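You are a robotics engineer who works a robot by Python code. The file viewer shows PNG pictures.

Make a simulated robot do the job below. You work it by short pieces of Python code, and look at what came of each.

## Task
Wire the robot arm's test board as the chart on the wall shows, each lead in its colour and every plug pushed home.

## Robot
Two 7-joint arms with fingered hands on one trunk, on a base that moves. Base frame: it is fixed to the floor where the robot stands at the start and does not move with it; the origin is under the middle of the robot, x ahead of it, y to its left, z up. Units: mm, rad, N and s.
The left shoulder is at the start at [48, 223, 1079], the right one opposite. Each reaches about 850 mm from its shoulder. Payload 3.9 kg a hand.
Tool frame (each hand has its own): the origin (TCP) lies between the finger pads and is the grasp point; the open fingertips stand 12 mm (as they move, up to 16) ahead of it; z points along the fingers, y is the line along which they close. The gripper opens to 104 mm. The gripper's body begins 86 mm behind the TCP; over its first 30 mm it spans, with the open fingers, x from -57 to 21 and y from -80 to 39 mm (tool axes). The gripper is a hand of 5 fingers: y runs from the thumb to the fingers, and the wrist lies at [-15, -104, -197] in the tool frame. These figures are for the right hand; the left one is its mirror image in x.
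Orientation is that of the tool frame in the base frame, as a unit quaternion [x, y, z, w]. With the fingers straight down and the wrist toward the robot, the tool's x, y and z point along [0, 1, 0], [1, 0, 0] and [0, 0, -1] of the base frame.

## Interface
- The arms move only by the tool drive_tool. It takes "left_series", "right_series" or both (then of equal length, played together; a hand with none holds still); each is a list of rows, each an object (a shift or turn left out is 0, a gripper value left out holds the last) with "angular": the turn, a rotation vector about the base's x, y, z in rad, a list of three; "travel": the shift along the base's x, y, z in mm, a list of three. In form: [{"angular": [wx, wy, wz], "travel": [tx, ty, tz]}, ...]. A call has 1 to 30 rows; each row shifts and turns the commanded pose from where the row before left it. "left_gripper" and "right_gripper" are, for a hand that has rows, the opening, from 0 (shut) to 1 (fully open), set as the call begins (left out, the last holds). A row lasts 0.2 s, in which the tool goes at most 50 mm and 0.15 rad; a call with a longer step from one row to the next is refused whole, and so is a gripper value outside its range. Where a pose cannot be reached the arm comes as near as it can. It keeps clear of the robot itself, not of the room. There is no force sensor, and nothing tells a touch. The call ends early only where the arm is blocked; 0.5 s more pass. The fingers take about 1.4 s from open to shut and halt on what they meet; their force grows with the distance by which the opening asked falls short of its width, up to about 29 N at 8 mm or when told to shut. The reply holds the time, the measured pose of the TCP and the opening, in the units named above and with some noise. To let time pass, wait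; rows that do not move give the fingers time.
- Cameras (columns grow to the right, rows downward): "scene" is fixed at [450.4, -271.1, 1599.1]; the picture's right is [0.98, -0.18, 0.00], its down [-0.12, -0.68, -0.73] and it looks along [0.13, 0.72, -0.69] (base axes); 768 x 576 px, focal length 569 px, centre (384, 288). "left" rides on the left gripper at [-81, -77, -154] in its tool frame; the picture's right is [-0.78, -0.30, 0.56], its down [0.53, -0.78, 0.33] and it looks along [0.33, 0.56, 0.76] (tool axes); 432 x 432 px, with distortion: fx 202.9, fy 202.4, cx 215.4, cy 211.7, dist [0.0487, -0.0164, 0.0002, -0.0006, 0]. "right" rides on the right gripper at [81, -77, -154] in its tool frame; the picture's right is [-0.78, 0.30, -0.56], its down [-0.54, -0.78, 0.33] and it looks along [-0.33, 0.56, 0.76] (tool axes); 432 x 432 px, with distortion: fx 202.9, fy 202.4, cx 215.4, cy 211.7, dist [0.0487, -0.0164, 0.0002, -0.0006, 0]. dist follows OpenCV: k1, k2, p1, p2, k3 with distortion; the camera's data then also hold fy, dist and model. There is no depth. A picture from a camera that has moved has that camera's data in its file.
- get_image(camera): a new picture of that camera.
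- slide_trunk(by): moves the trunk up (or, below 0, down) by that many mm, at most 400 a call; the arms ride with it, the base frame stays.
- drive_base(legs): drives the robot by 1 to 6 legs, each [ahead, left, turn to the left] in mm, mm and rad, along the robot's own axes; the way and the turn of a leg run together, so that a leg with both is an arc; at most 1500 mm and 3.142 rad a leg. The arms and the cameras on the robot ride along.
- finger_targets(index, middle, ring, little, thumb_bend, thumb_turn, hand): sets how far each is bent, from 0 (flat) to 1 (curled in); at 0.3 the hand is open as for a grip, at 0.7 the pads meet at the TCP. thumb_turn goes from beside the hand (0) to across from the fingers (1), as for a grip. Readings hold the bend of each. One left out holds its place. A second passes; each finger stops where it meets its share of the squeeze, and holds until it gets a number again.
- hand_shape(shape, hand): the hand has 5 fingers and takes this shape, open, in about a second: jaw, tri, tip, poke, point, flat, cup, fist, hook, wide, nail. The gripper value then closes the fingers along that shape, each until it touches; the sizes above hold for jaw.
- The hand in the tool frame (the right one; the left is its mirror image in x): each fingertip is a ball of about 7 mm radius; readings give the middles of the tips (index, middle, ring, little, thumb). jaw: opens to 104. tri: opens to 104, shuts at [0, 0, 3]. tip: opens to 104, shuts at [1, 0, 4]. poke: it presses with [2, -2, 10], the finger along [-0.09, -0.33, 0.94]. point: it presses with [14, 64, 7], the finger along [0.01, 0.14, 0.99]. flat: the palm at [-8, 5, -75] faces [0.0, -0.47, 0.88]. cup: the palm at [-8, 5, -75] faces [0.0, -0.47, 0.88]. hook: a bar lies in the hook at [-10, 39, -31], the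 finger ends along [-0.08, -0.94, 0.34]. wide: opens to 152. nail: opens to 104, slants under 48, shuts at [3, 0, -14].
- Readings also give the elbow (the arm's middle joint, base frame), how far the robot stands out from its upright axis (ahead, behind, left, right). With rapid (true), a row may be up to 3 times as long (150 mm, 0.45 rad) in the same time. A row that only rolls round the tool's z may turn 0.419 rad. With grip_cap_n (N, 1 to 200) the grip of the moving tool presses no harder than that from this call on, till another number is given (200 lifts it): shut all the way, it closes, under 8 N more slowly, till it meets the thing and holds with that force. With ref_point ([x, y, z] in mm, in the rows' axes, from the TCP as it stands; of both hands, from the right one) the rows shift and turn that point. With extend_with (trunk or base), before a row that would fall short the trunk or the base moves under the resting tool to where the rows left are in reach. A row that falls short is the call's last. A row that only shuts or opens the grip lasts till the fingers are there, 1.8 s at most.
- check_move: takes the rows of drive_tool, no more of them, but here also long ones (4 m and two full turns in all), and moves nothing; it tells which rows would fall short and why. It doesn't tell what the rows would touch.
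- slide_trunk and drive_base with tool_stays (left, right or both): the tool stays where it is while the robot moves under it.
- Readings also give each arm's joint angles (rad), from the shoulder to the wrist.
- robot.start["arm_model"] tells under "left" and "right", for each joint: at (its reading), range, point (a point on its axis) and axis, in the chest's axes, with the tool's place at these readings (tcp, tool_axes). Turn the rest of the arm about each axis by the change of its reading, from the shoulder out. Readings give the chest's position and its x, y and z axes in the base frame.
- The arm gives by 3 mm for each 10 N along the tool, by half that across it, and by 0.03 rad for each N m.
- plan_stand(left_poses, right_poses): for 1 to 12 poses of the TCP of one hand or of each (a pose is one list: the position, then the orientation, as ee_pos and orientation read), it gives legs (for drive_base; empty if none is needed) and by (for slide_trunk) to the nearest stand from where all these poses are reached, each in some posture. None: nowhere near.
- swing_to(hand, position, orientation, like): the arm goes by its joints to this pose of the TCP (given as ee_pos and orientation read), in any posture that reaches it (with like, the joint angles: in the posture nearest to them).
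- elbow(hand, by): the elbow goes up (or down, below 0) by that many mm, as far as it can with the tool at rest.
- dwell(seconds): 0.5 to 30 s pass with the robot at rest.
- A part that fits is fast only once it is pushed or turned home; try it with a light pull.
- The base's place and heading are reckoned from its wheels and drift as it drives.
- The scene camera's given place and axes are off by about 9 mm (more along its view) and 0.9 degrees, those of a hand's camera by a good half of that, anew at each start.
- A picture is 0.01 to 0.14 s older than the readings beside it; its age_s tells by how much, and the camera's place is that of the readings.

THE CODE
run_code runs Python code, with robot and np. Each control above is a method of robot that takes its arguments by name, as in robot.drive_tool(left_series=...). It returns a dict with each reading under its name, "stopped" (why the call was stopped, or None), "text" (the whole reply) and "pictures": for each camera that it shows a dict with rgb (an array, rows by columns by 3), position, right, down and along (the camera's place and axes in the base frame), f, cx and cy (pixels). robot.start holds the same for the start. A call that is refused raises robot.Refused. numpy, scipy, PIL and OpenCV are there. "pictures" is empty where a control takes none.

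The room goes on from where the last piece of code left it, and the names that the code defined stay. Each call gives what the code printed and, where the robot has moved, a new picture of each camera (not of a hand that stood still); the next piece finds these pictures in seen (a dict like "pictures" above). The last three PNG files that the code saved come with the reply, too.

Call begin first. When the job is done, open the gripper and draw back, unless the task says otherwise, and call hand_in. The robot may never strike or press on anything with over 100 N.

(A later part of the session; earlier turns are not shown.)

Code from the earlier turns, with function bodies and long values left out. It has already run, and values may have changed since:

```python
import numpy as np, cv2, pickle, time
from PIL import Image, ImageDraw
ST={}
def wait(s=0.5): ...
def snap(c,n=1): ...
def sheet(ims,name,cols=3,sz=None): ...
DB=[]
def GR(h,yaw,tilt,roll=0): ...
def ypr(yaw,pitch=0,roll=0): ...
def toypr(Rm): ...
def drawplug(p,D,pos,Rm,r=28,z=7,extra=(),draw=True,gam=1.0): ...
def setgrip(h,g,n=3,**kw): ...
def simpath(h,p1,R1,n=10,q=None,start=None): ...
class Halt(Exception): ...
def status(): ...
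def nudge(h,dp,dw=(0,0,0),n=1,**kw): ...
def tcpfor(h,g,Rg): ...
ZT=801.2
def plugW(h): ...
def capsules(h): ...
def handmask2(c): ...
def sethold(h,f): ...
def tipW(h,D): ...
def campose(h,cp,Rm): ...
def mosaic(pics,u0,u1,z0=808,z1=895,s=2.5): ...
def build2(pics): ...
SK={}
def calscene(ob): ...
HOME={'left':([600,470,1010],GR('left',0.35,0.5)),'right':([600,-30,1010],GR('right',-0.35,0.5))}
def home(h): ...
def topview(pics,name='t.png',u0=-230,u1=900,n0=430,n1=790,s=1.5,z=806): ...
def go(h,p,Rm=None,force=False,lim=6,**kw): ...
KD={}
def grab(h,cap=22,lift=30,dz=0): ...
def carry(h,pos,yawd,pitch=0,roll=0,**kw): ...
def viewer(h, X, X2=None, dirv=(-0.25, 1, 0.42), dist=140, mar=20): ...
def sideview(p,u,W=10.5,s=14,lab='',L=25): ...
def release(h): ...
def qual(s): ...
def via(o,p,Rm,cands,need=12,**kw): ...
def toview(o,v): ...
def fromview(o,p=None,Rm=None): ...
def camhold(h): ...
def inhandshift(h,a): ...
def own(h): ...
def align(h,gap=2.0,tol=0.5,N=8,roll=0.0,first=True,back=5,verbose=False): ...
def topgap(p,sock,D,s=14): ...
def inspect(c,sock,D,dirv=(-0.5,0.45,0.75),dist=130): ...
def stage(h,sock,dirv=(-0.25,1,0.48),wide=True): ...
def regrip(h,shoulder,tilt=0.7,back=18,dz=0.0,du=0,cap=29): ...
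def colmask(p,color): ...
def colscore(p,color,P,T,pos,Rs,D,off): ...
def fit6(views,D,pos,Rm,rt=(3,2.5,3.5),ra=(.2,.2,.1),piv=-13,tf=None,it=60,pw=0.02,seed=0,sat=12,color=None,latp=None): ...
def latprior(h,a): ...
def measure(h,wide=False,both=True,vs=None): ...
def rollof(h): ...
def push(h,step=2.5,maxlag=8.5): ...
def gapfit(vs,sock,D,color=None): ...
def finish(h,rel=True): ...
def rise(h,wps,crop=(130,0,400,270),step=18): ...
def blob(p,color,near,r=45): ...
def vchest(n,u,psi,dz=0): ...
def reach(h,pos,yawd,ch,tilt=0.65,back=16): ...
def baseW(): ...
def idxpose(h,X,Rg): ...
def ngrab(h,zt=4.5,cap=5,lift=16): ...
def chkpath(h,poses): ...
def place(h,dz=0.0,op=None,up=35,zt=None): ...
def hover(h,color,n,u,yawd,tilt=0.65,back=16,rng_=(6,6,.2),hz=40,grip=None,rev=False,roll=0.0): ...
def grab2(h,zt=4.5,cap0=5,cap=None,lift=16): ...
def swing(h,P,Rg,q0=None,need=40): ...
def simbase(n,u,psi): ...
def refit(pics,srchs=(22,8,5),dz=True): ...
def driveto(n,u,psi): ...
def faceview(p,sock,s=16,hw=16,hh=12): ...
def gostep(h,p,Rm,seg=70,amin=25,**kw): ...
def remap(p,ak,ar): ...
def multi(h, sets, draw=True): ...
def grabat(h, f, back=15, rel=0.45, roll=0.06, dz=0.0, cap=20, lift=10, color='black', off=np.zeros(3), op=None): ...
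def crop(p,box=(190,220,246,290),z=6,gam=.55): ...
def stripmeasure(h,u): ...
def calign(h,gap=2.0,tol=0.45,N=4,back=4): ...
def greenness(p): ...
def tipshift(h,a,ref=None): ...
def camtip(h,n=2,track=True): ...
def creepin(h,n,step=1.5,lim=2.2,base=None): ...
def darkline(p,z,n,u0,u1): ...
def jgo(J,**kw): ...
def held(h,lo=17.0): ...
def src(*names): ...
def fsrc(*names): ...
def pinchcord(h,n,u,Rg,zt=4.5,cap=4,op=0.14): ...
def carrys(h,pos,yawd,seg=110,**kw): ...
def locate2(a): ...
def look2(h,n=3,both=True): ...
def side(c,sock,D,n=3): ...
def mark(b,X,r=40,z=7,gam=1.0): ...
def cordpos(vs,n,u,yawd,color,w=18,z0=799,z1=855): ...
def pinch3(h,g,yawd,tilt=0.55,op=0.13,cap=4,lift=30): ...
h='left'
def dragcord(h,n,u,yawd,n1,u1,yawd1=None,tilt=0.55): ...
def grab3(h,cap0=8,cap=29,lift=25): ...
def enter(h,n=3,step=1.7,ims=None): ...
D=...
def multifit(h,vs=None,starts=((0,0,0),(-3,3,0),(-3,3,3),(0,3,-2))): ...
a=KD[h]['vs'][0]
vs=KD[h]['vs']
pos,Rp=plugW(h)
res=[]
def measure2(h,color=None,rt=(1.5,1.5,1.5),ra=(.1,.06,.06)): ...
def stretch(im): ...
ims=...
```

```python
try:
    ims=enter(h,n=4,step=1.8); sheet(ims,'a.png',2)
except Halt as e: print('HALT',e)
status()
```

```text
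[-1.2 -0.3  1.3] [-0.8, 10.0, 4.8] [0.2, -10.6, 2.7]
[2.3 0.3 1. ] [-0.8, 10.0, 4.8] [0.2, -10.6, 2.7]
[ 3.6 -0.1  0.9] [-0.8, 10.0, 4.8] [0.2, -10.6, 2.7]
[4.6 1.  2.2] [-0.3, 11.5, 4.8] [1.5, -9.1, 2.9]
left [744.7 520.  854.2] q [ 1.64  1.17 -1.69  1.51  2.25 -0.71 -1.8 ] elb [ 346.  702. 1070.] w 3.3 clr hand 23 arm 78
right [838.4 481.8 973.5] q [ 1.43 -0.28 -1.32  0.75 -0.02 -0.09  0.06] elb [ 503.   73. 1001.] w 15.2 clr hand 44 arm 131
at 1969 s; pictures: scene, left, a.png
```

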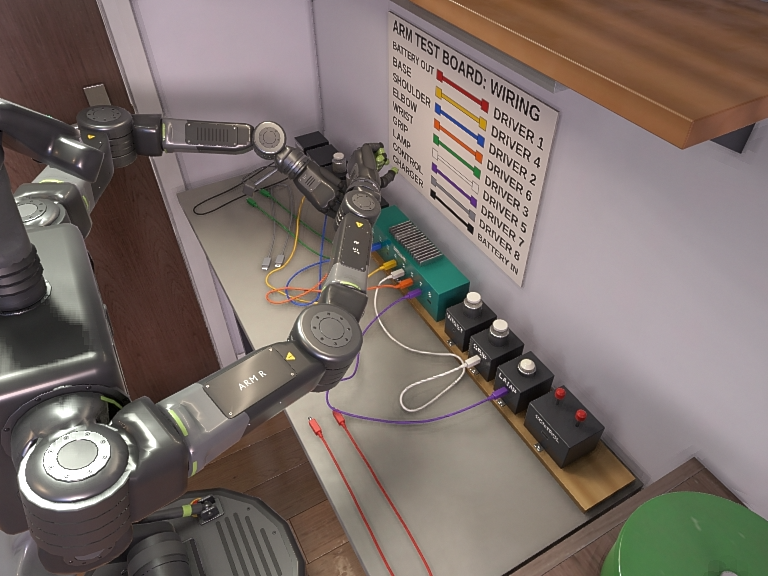

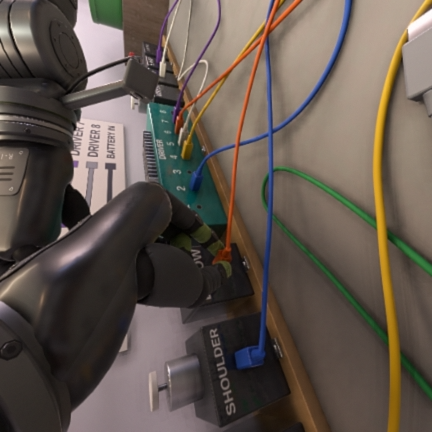

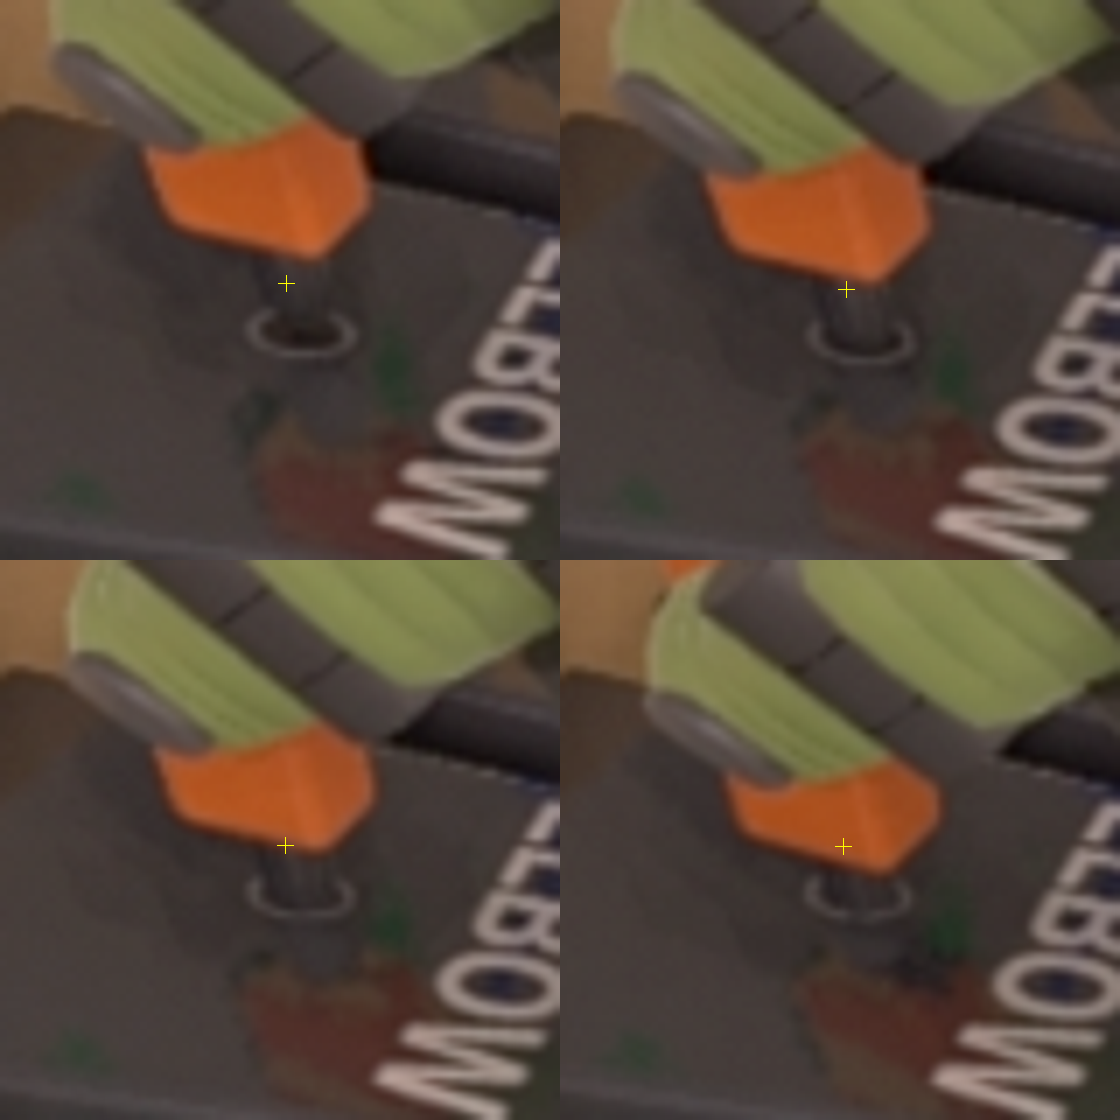

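```python
try:
    nudge(h,[1.0,0,-1.0],grip_cap_n=22); ims=enter(h,n=4,step=2.0); sheet(ims,'a.png',2)
except Halt as e: print('HALT',e)
status()
```

```text
[ 4.3 -1.1  0.2] [-1.1, 9.8, 4.7] [0.7, -9.3, 1.7]
[ 6.  -1.4  0.7] [-1.1, 9.8, 4.7] [-0.8, -9.4, 1.9]
[ 8.3 -0.9  0.8] [-1.2, 9.8, 4.9] [-0.8, -9.4, 1.9]
[ 8.8 -2.9  1.1] [-1.2, 9.8, 4.9] [-1.6, -8.8, 2.4]
left [749.  516.2 853.3] q [ 1.64  1.15 -1.68  1.48  2.26 -0.73 -1.81] elb [ 353.  701. 1069.] w 2.7 clr hand 19 arm 81
right [837.6 480.4 973.4] q [ 1.43 -0.29 -1.32  0.74 -0.02 -0.09  0.06] elb [ 502.   74. 1004.] w 15.2 clr hand 46 arm 133
at 1974 s; pictures: scene, left, a.png
```

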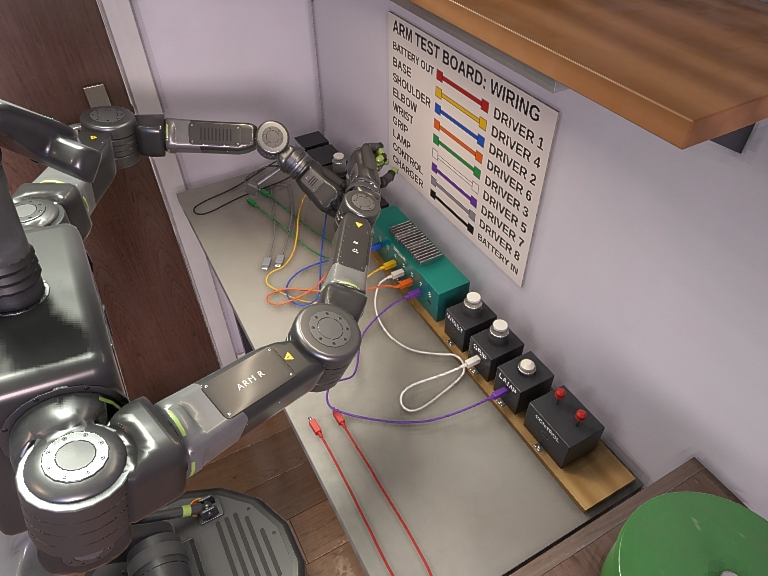

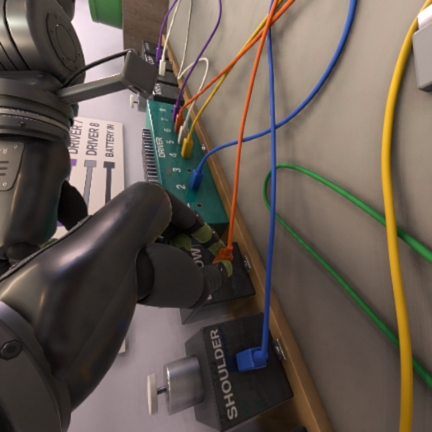

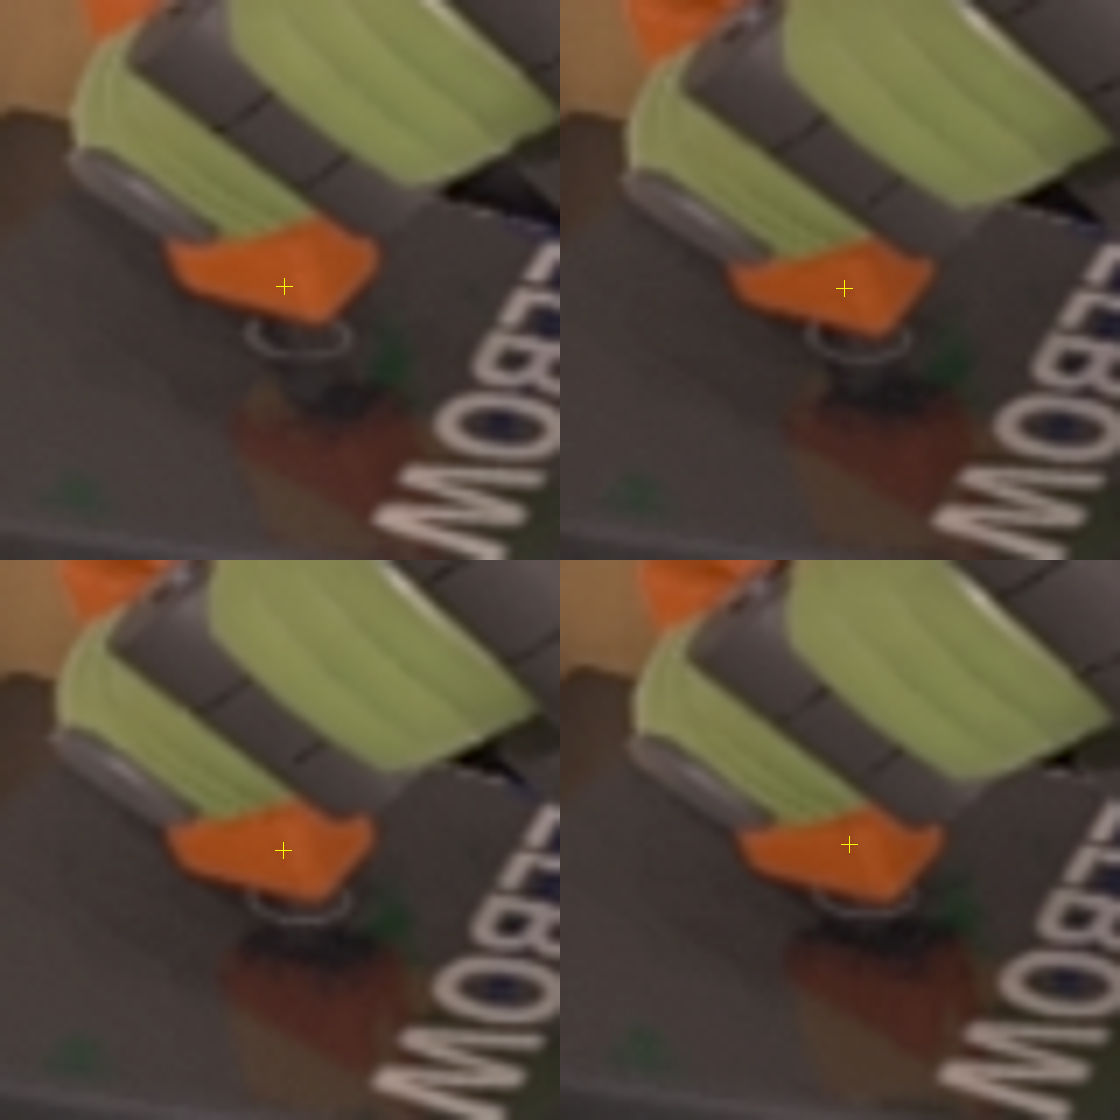

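```python
try:
    nudge(h,[0,3.0,0],n=2,grip_cap_n=25); ims=enter(h,n=2,step=1.5); a=snap(h,2); ims.append(crop(a,box=(180,210,273,303),z=6,gam=.6)); sheet(ims,'a.png',3)
except Halt as e: print('HALT',e)
status()
```

```text
[11.3  1.4 -1.2] [-1.2, 9.7, 4.7] [0.9, -8.8, 2.2]
[11.6  1.4 -1.1] [-1.2, 9.7, 4.7] [0.9, -8.8, 2.2]
left [751.8 520.6 851.1] q [ 1.63  1.14 -1.67  1.45  2.27 -0.74 -1.83] elb [ 353.  701. 1067.] w 2.3 clr hand 15 arm 83
right [837.4 481.1 973.2] q [ 1.44 -0.29 -1.32  0.74 -0.02 -0.09  0.06] elb [ 502.   76. 1006.] w 15.2 clr hand 45 arm 133
at 1976 s; pictures: scene, left, a.png
```

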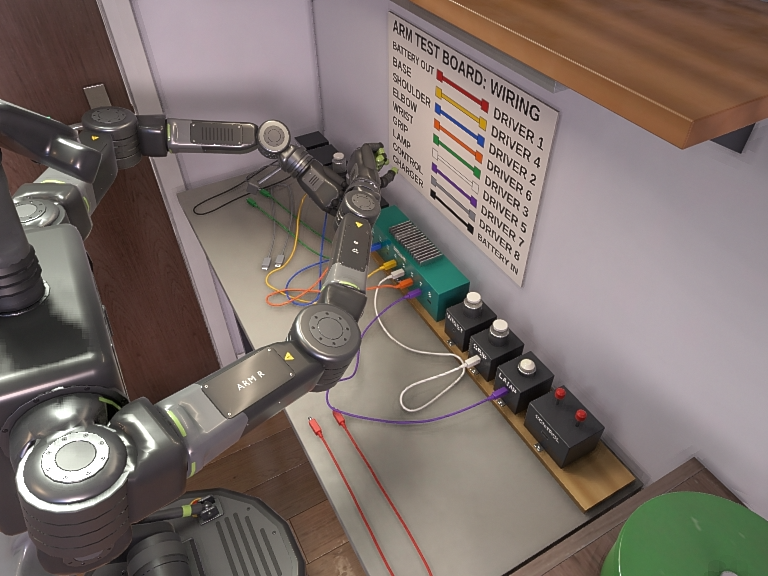

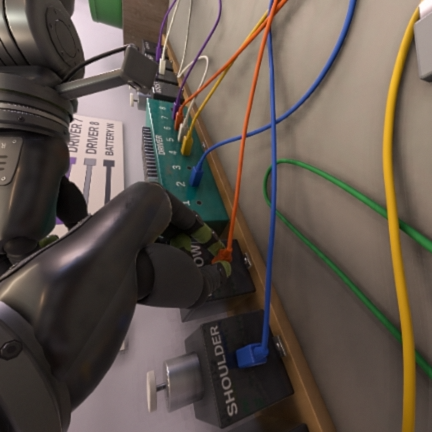

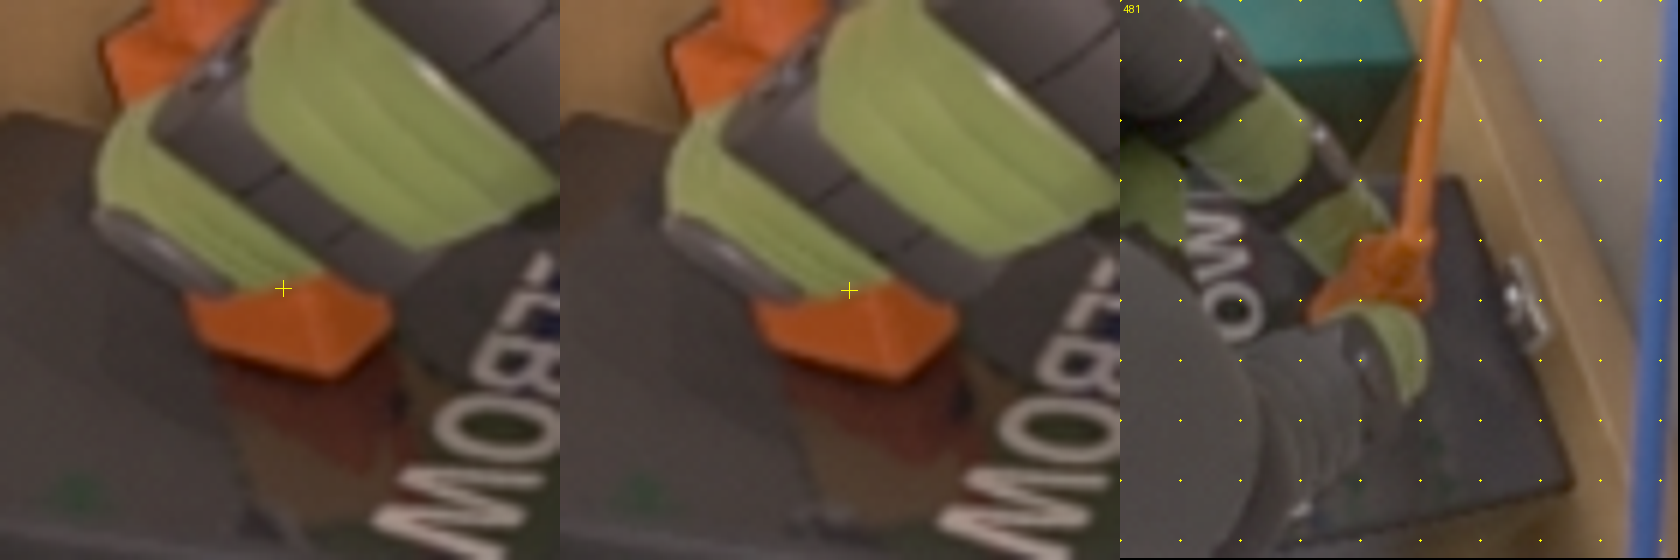

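```python
try:
    nudge(h,[1.5,0,0]); KD[h]['lag']=6; release(h); im=side('right','elbow',D); b=DB[-1]; gapfit([b],'elbow',D,None); sheet([im,mark(b,SK['elbow']-[5,0,0],gam=.6)],'a.png',2)
    fromview('right'); gostep('left',np.array([610,600,960.]),GR('left',np.radians(10),0.45),seg=110); wait(0.6)
    pl=snap('left',3); locate2(pl); topview([pl],'t.png',u0=250,u1=880,n0=430,n1=790,s=2.8,z=806)
except Halt as e: print('HALT',e)
status()
```

```text
elbow gap 0.3 [-2.   0.2  2.1] 0.534
left clear [62, 53]
left [609.9 600.2 960. ] q [ 1.88  1.55 -1.57  1.78  2.09 -1.14 -1.38] elb [ 223.  738. 1092.] w 16.3 clr hand 163 arm 53
right [ 599.4  -30.9 1007.7] q [ 1.96  1.26 -1.47  2.25  1.56 -1.05 -0.32] elb [ 318. -341. 1117.] w 15.2 clr hand 178 arm 228
at 1989 s; pictures: scene, right, left, a.png, t.png
```

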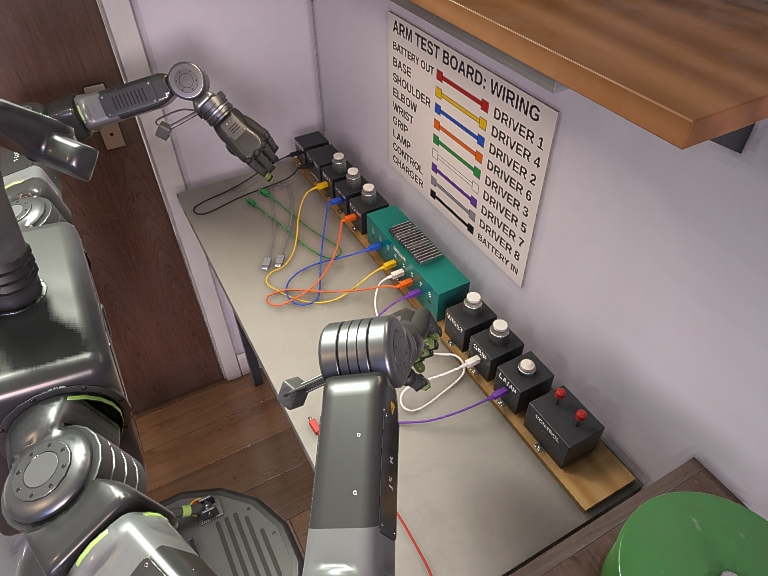

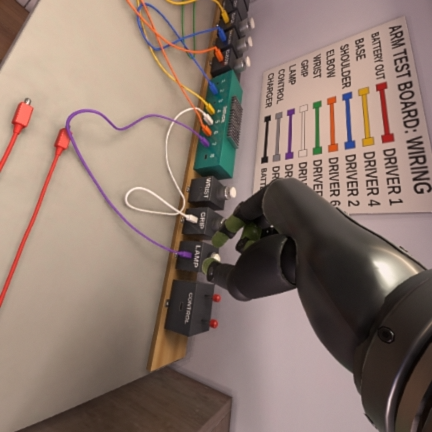

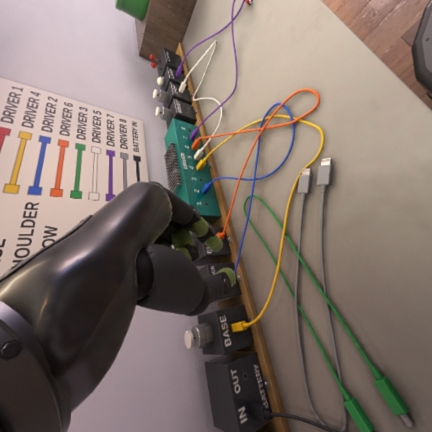

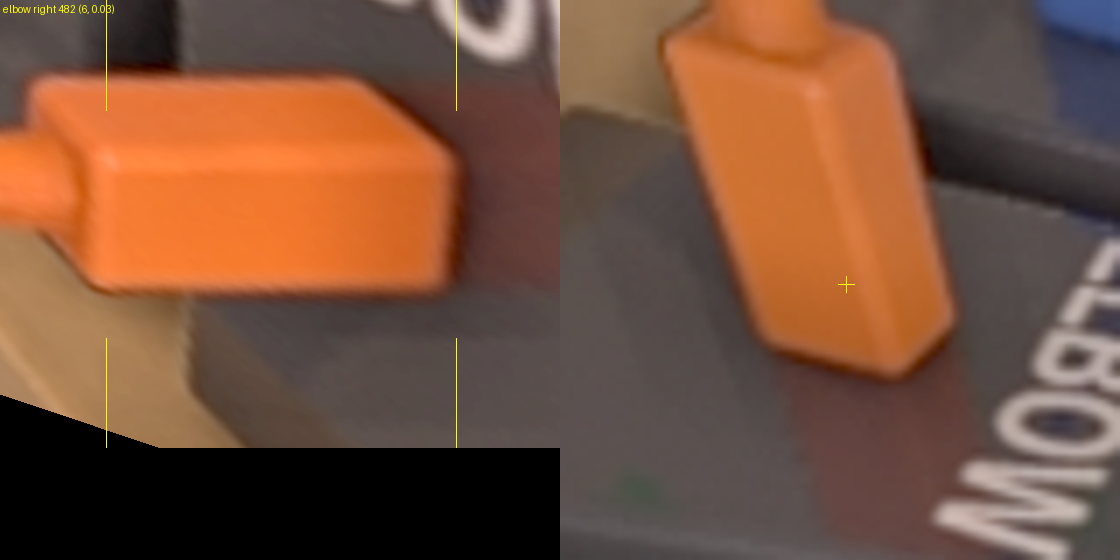

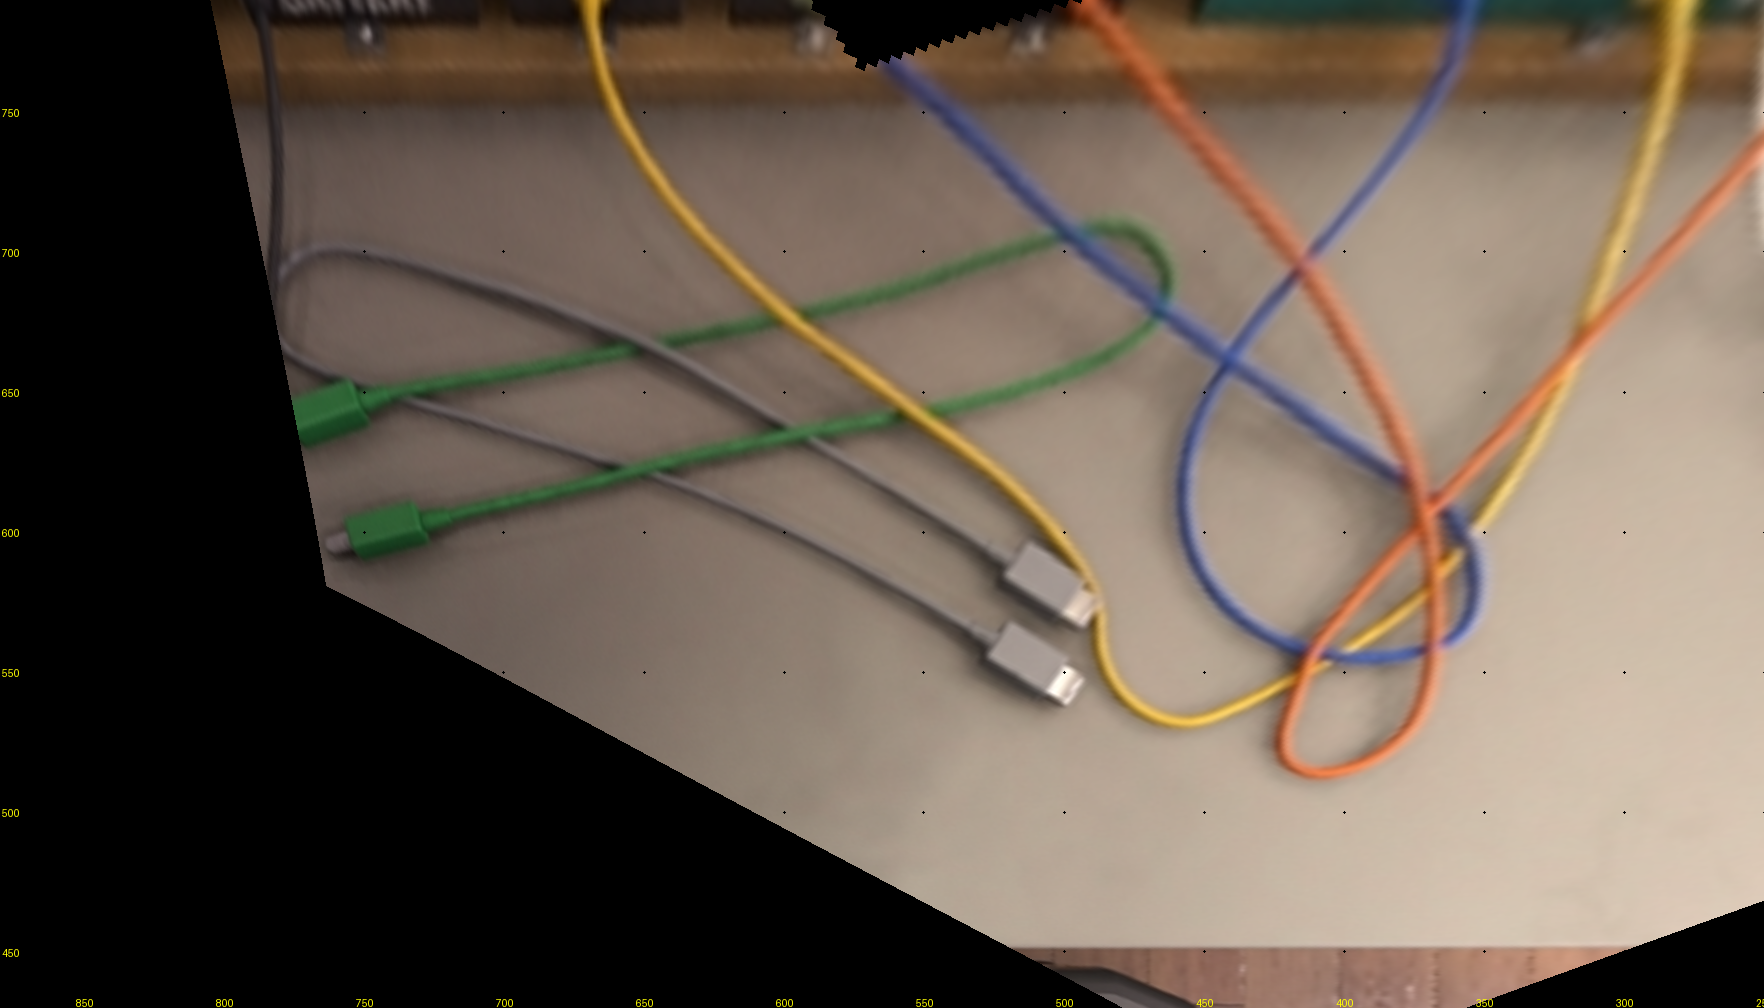

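```python
h='left'
try:
    Rg=GR(h,np.radians(103),0.6); g=np.array([639,777,ZT+7])+ypr(np.radians(103))@[-13,0,0]; P=tcpfor(h,g,Rg)
    s=simpath(h,P+[0,0,95],Rg,n=16); s2=simpath(h,P,Rg,q=s['q'],start=(P+[0,0,95],Rg)); print(s,s2)
    print(chkpath(h,[(P+[0,0,95],Rg),(P,Rg)]))
except Halt as e: print('HALT',e)
```

```text
{'hand': 85, 'tips': 94, 'arm': 51, 'pair': 516, 'err': 0.0, 'q': array([ 1.758,  1.41 , -1.671,  1.765,  0.747, -1.283,  0.514])} {'hand': 10, 'tips': -1, 'arm': 58, 'pair': 522, 'err': 0.001, 'q': array([ 1.592,  1.365, -1.778,  1.712,  0.599, -1.115,  0.732])}
every row is in reach
at 1989 s; pictures: scene
```

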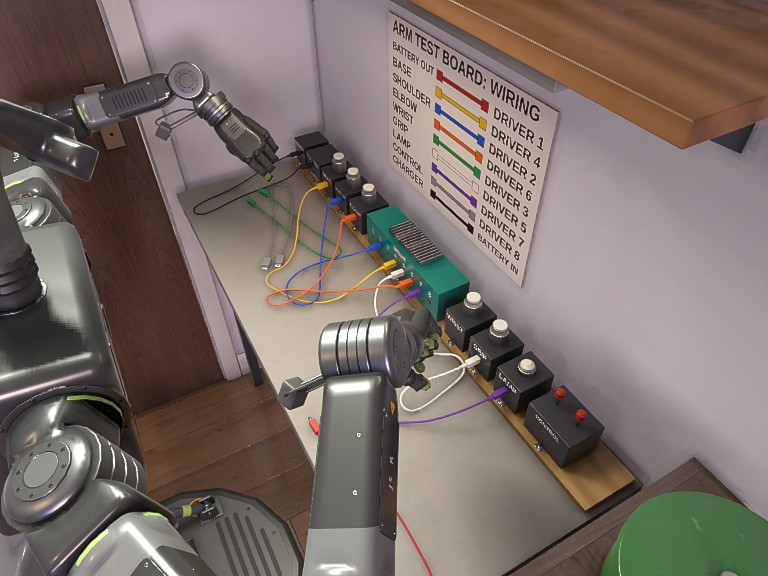

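```python
try:
    gostep(h,P+[0,0,95],Rg,seg=80)
    im=hover(h,'green',639,777,103,tilt=0.6,back=13,grip=17/104,roll=-0.02); sheet([im],'a.png')
except Halt as e: print('HALT',e)
status()
```

```text
left clear [52, 53, 53, 52, 51, 53, 57]
seen [640.6 777.2 806.4] 108.7 score 0.26
left [642.8 762.  850.5] q [ 1.55  1.41 -1.61  1.77  0.63 -1.19  0.65] elb [ 273.  728. 1072.] w 16.3 clr hand 52 arm 54
right [ 599.7  -30.9 1007.6] q [ 1.96  1.26 -1.47  2.25  1.56 -1.05 -0.32] elb [ 318. -341. 1117.] w 15.2 clr hand 178 arm 227
at 1998 s; pictures: scene, left, a.png
```

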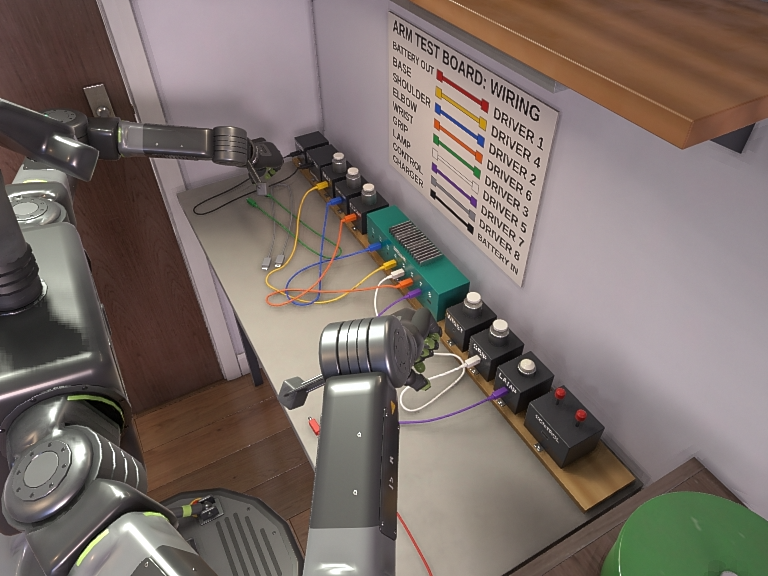

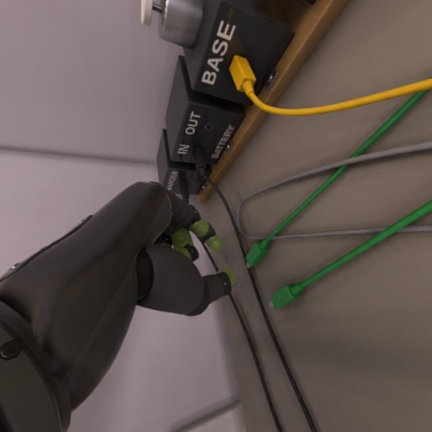

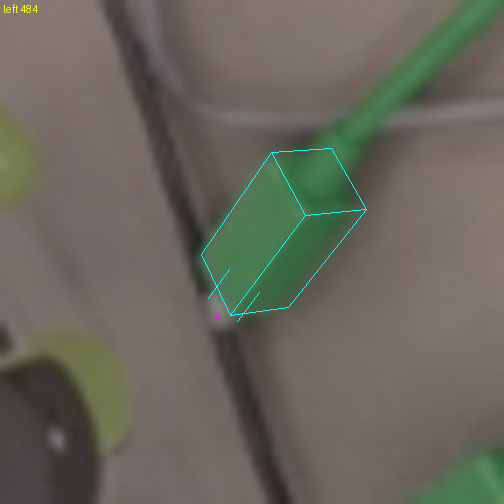

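```python
try:
    ims=grab3(h,cap=16,lift=18); sheet(ims,'a.png')
except Halt as e: print('HALT',e)
status()
```

```text
z [[811.6, 811.3], [811.1, 810.8], [810.6, 810.2], [810.2, 810.4], [810.0, 810.2]] tips [[660.6, 769.9, 810.0], [630.0, 758.2, 810.2]] want [644.8 764.9 806.4]
closed 0.8 [[657.6, 770.9, 808.9], [638.6, 762.5, 810.8]]
up [-0.3, 11.7, 4.9] [1.1, -8.8, 3.0]
lifted 0.0 [-2.2, 10.7, 4.9] [2.6, -9.4, 3.9]
left [644.9 763.6 826.3] q [ 1.52  1.33 -1.65  1.7   0.6  -1.24  0.77] elb [ 295.  721. 1065.] w 0.0 clr hand 28 arm 59
right [ 601.   -32.1 1008.1] q [ 1.95  1.26 -1.47  2.25  1.55 -1.05 -0.32] elb [ 320. -342. 1118.] w 15.2 clr hand 178 arm 229
at 2008 s; pictures: scene, left, a.png
```

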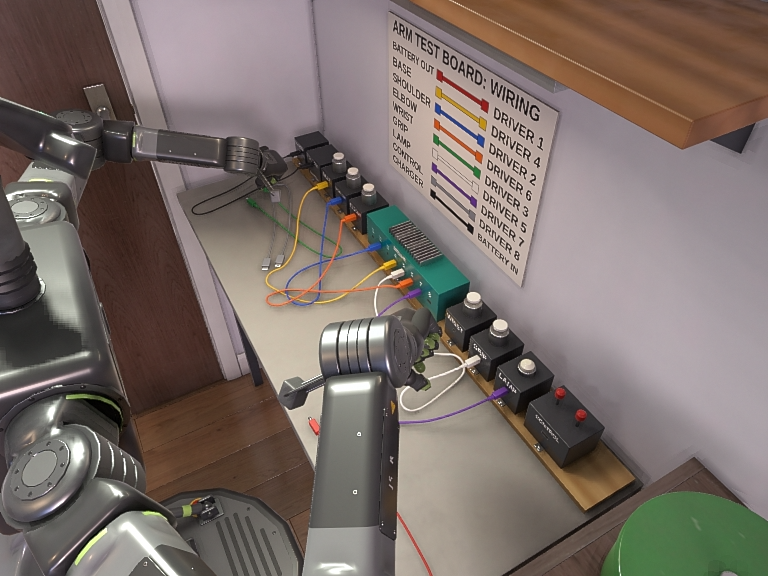

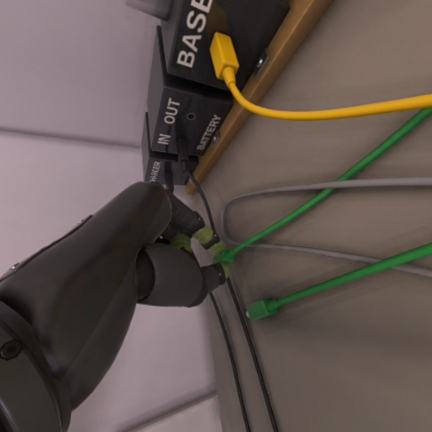

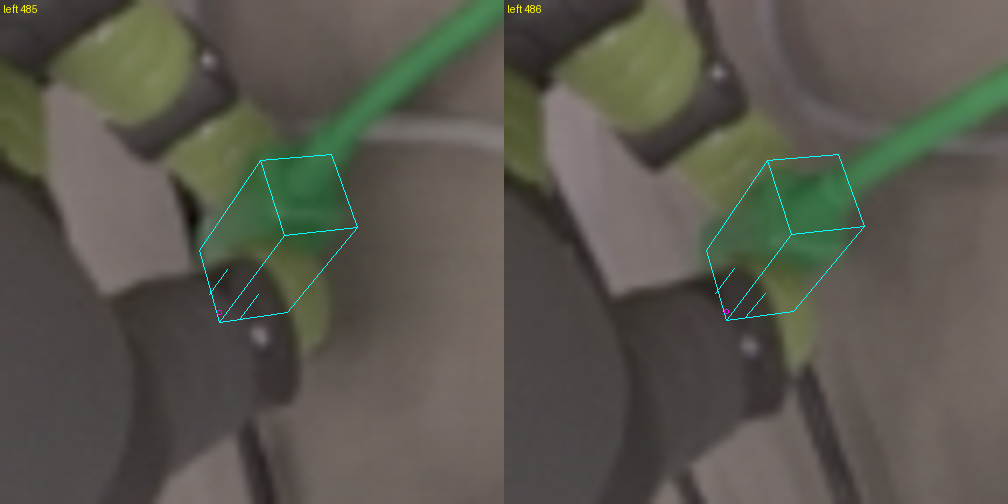

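```python
try:
    setgrip(h,0,1,grip_cap_n=10)
    carry(h,np.array([673,753,822.]),97,step=8,lim=0)
    place(h,dz=0.3,op=16/104,up=35)
    gostep('left',np.array([640,720,930.]),GR('left',np.radians(45),0.45),seg=80); wait(0.6)
    pl=snap('left',3); locate2(pl); topview([pl],'t.png',u0=420,u1=880,n0=500,n1=790,s=3.5,z=805)
except Halt as e: print('HALT',e)
status()
```

```text
down [[677.6, 737.7, 808.8], [664.0, 746.3, 818.3]] [672.6 752.7 806.1]
left clear [50, 48, 48, 48]
left [641.2 720.1 929.4] q [ 1.68  1.59 -1.42  1.64  1.76 -0.94 -0.94] elb [ 215.  736. 1081.] w 16.2 clr hand 112 arm 48
right [ 599.9  -31.1 1007.3] q [ 1.99  1.26 -1.46  2.24  1.58 -1.07 -0.32] elb [ 320. -342. 1114.] w 15.2 clr hand 179 arm 228
at 2019 s; pictures: scene, left, t.png
```

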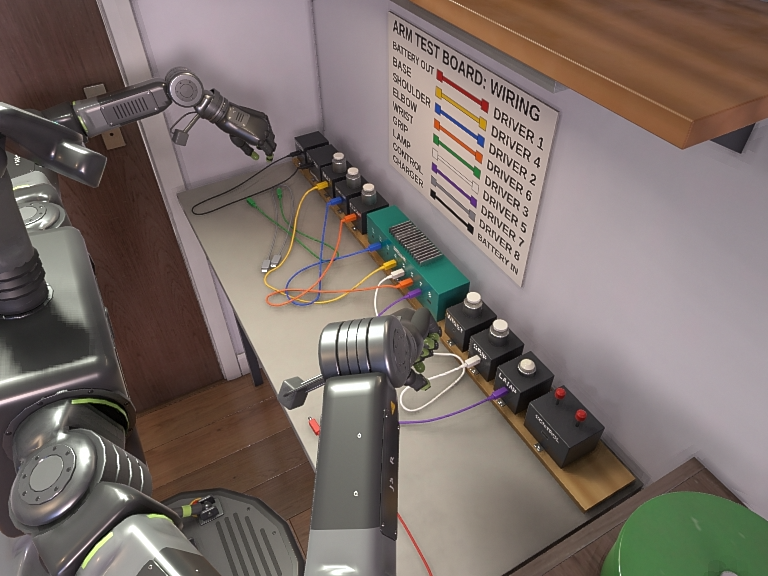

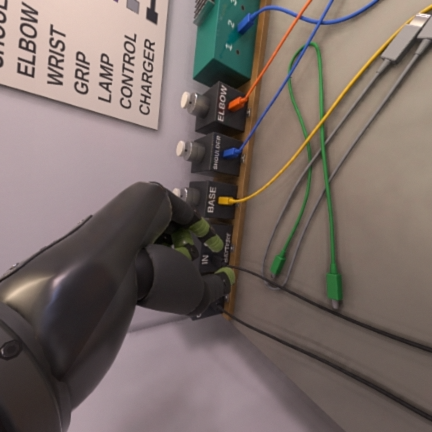

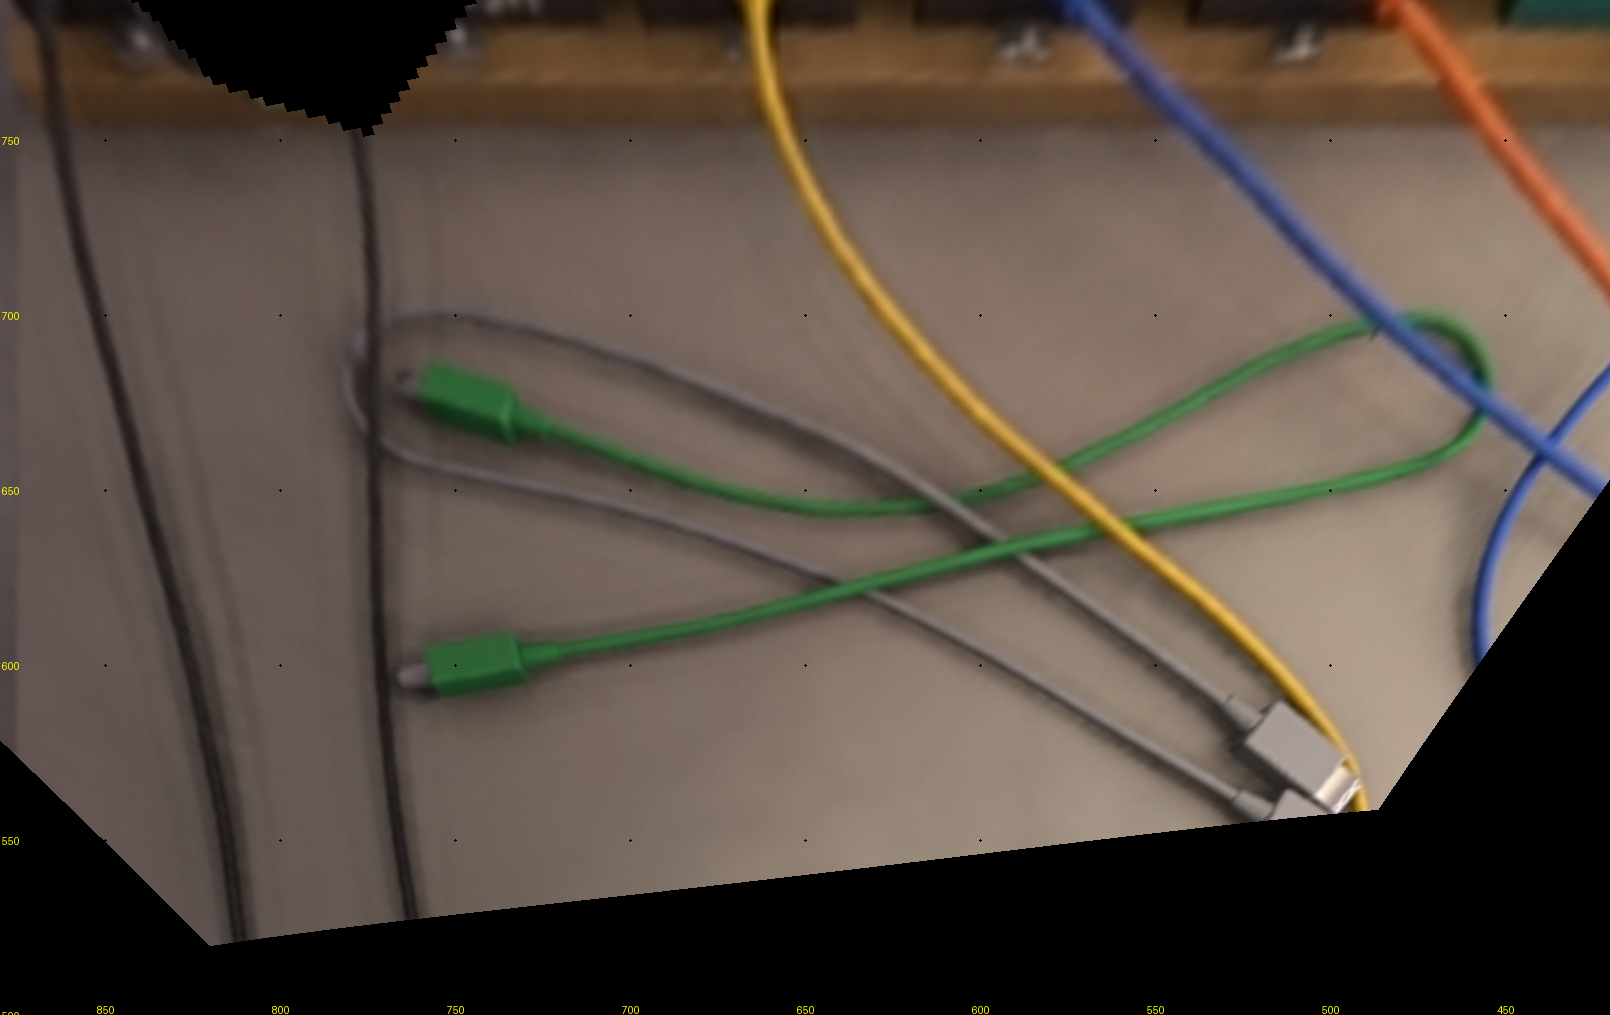

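```python
try:
    Rg=GR(h,np.radians(98),0.65); g=np.array([598,757,ZT+7])+ypr(np.radians(98))@[-15,0,0]; P=tcpfor(h,g,Rg)
    print(chkpath(h,[(P+[0,0,95],Rg),(P,Rg)]))
    gostep(h,P+[0,0,95],Rg,seg=80)
    im=hover(h,'green',598,757,98,tilt=0.65,back=15,roll=-0.02); sheet([im],'a.png')
except Halt as e: print('HALT',e)
status()
```

```text
every row is in reach
left clear [51, 51, 48, 48]
seen [598.4 755.1 806.4] 99.8 score 0.26
left [600.8 738.9 852.5] q [ 1.44  1.53 -1.5   2.    0.56 -1.24  0.65] elb [ 235.  736. 1069.] w 20.2 clr hand 54 arm 47
right [ 600.1  -31.3 1007.2] q [ 1.99  1.26 -1.46  2.24  1.58 -1.07 -0.32] elb [ 320. -342. 1114.] w 15.2 clr hand 179 arm 227
at 2025 s; pictures: scene, left, a.png
```

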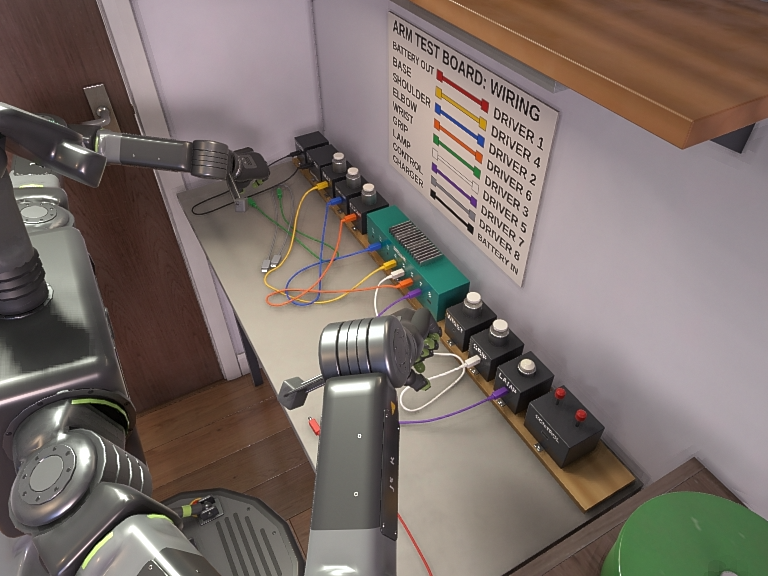

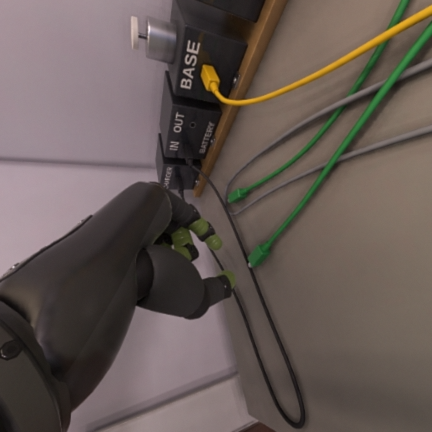

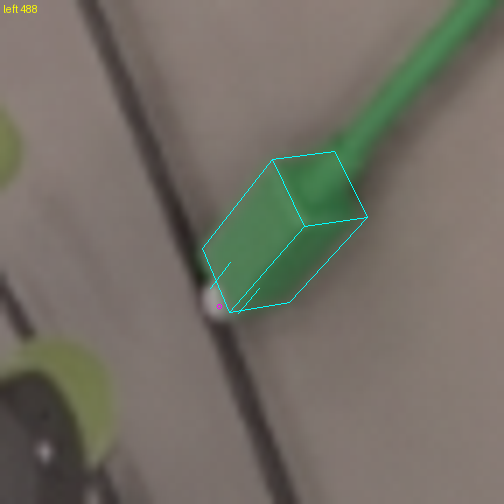

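```python
try:
    ims=grab3(h,cap=16); sheet(ims,'a.png')
except Halt as e: print('HALT',e)
status()
```

```text
z [[810.5, 810.3], [809.5, 809.3], [808.1, 808.4]] tips [[620.2, 742.1, 808.1], [584.5, 736.9, 808.4]] want [601.  740.3 806.4]
closed 4.1 [[613.7, 740.5, 806.3], [594.0, 736.9, 807.6]]
up [-0.8, 9.4, 4.3] [0.0, -12.1, 3.5]
lifted 6.3 [-0.8, 9.4, 4.3] [-0.7, -11.5, 3.7]
left [603.9 738.5 836.4] q [ 1.39  1.5  -1.5   1.98  0.53 -1.25  0.7 ] elb [ 244.  734. 1066.] w 6.3 clr hand 37 arm 48
right [ 600.1  -31.2 1007.2] q [ 1.99  1.26 -1.46  2.24  1.58 -1.07 -0.32] elb [ 320. -342. 1114.] w 15.2 clr hand 179 arm 226
at 2034 s; pictures: scene, left, a.png
```

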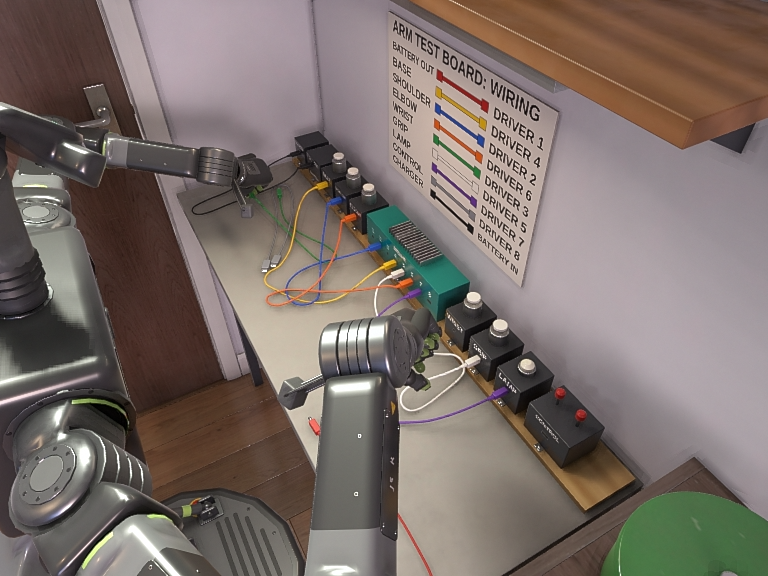

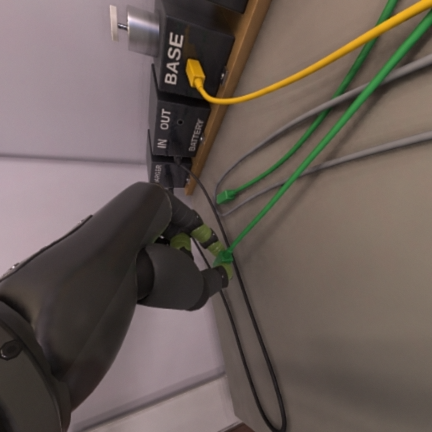

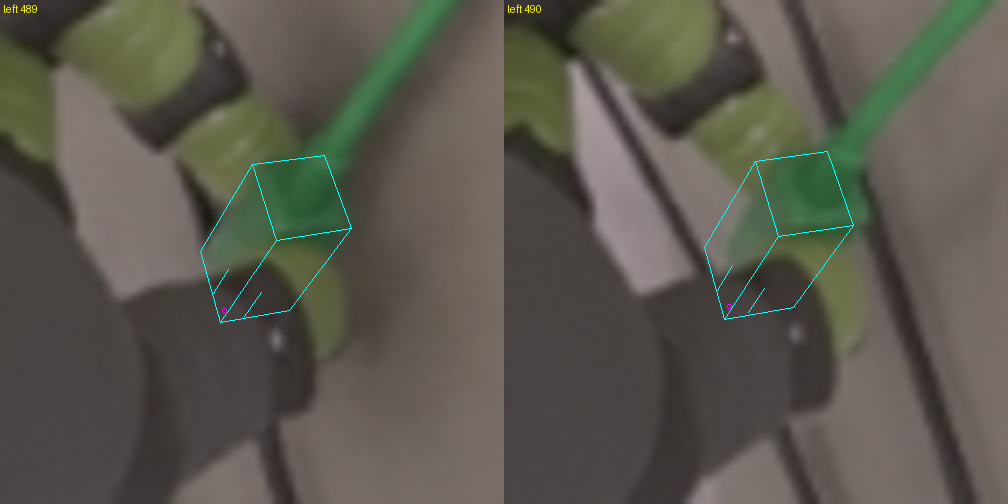

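```python
try:
    carrys(h,(620,710,900),70); print(held(h,15))
    carrys(h,(660,560,935),20); print(held(h,15))
    carrys(h,(690,410,915),0); print(held(h,15))
    gostep('right',np.array([620,20,1015.]),HOME['right'][1],seg=120)
    ims=stage(h,'d3',dirv=(-0.3,1,0.6)); ims.append(mark(DB[-1],SK['d3'],gam=.7)); D=KD[h]['D']
    sheet(ims,'a.png',3)
except Halt as e: print('HALT',e)
status()
```

```text
left clear [48, 49, 54]
([-0.8, 9.4, 4.3], [-0.7, -11.5, 3.7])
left clear [55, 53, 50, 49]
([-0.9, 9.8, 4.3], [0.9, -11.8, 3.3])
left clear [55, 70]
([-0.9, 9.8, 4.3], [0.9, -11.8, 3.3])
right clear [159]
{'p': array([830.537, 391.268, 941.572]), 'dir': array([-0.24, -0.82,  0.51]), 'dist': 164, 'ytr': array([0.49, 0.89, 0.52]), 'uv': (59, 209), 'cost': np.float64(1.8)}
left loc (4, 2.05, 0.07); right loc (7, 1.29, 0.1); tip [758.  363.4 846.5] ypr [-9.2  4.  13.3] score 0.492 moved [-0.3 -7.1  1.5] tilt 0.65 pinch in plug [-17.    0.9   2.8]
left [729.6 370.3 849.5] q [ 1.46  1.   -1.44  1.79  1.6  -0.64 -1.1 ] elb [ 392.  673. 1032.] w 4.2 clr hand 29 arm 106
right [830.6 390.9 941.6] q [ 1.42 -0.13 -0.98  0.58  2.2  -0.81 -2.08] elb [520.  25. 997.] w 15.2 clr hand 31 arm 74
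left [729.6 370.3 849.5] q [ 1.46  1.   -1.44  1.79  1.6  -0.64 -1.1 ] elb [ 392.  673. 1032.] w 4.2 clr hand 29 arm 106
right [830.6 390.9 941.6] q [ 1.42 -0.13 -0.98  0.58  2.2  -0.81 -2.08] elb [520.  25. 997.] w 15.2 clr hand 31 arm 74
at 2053 s; pictures: scene, right, left, a.png
```

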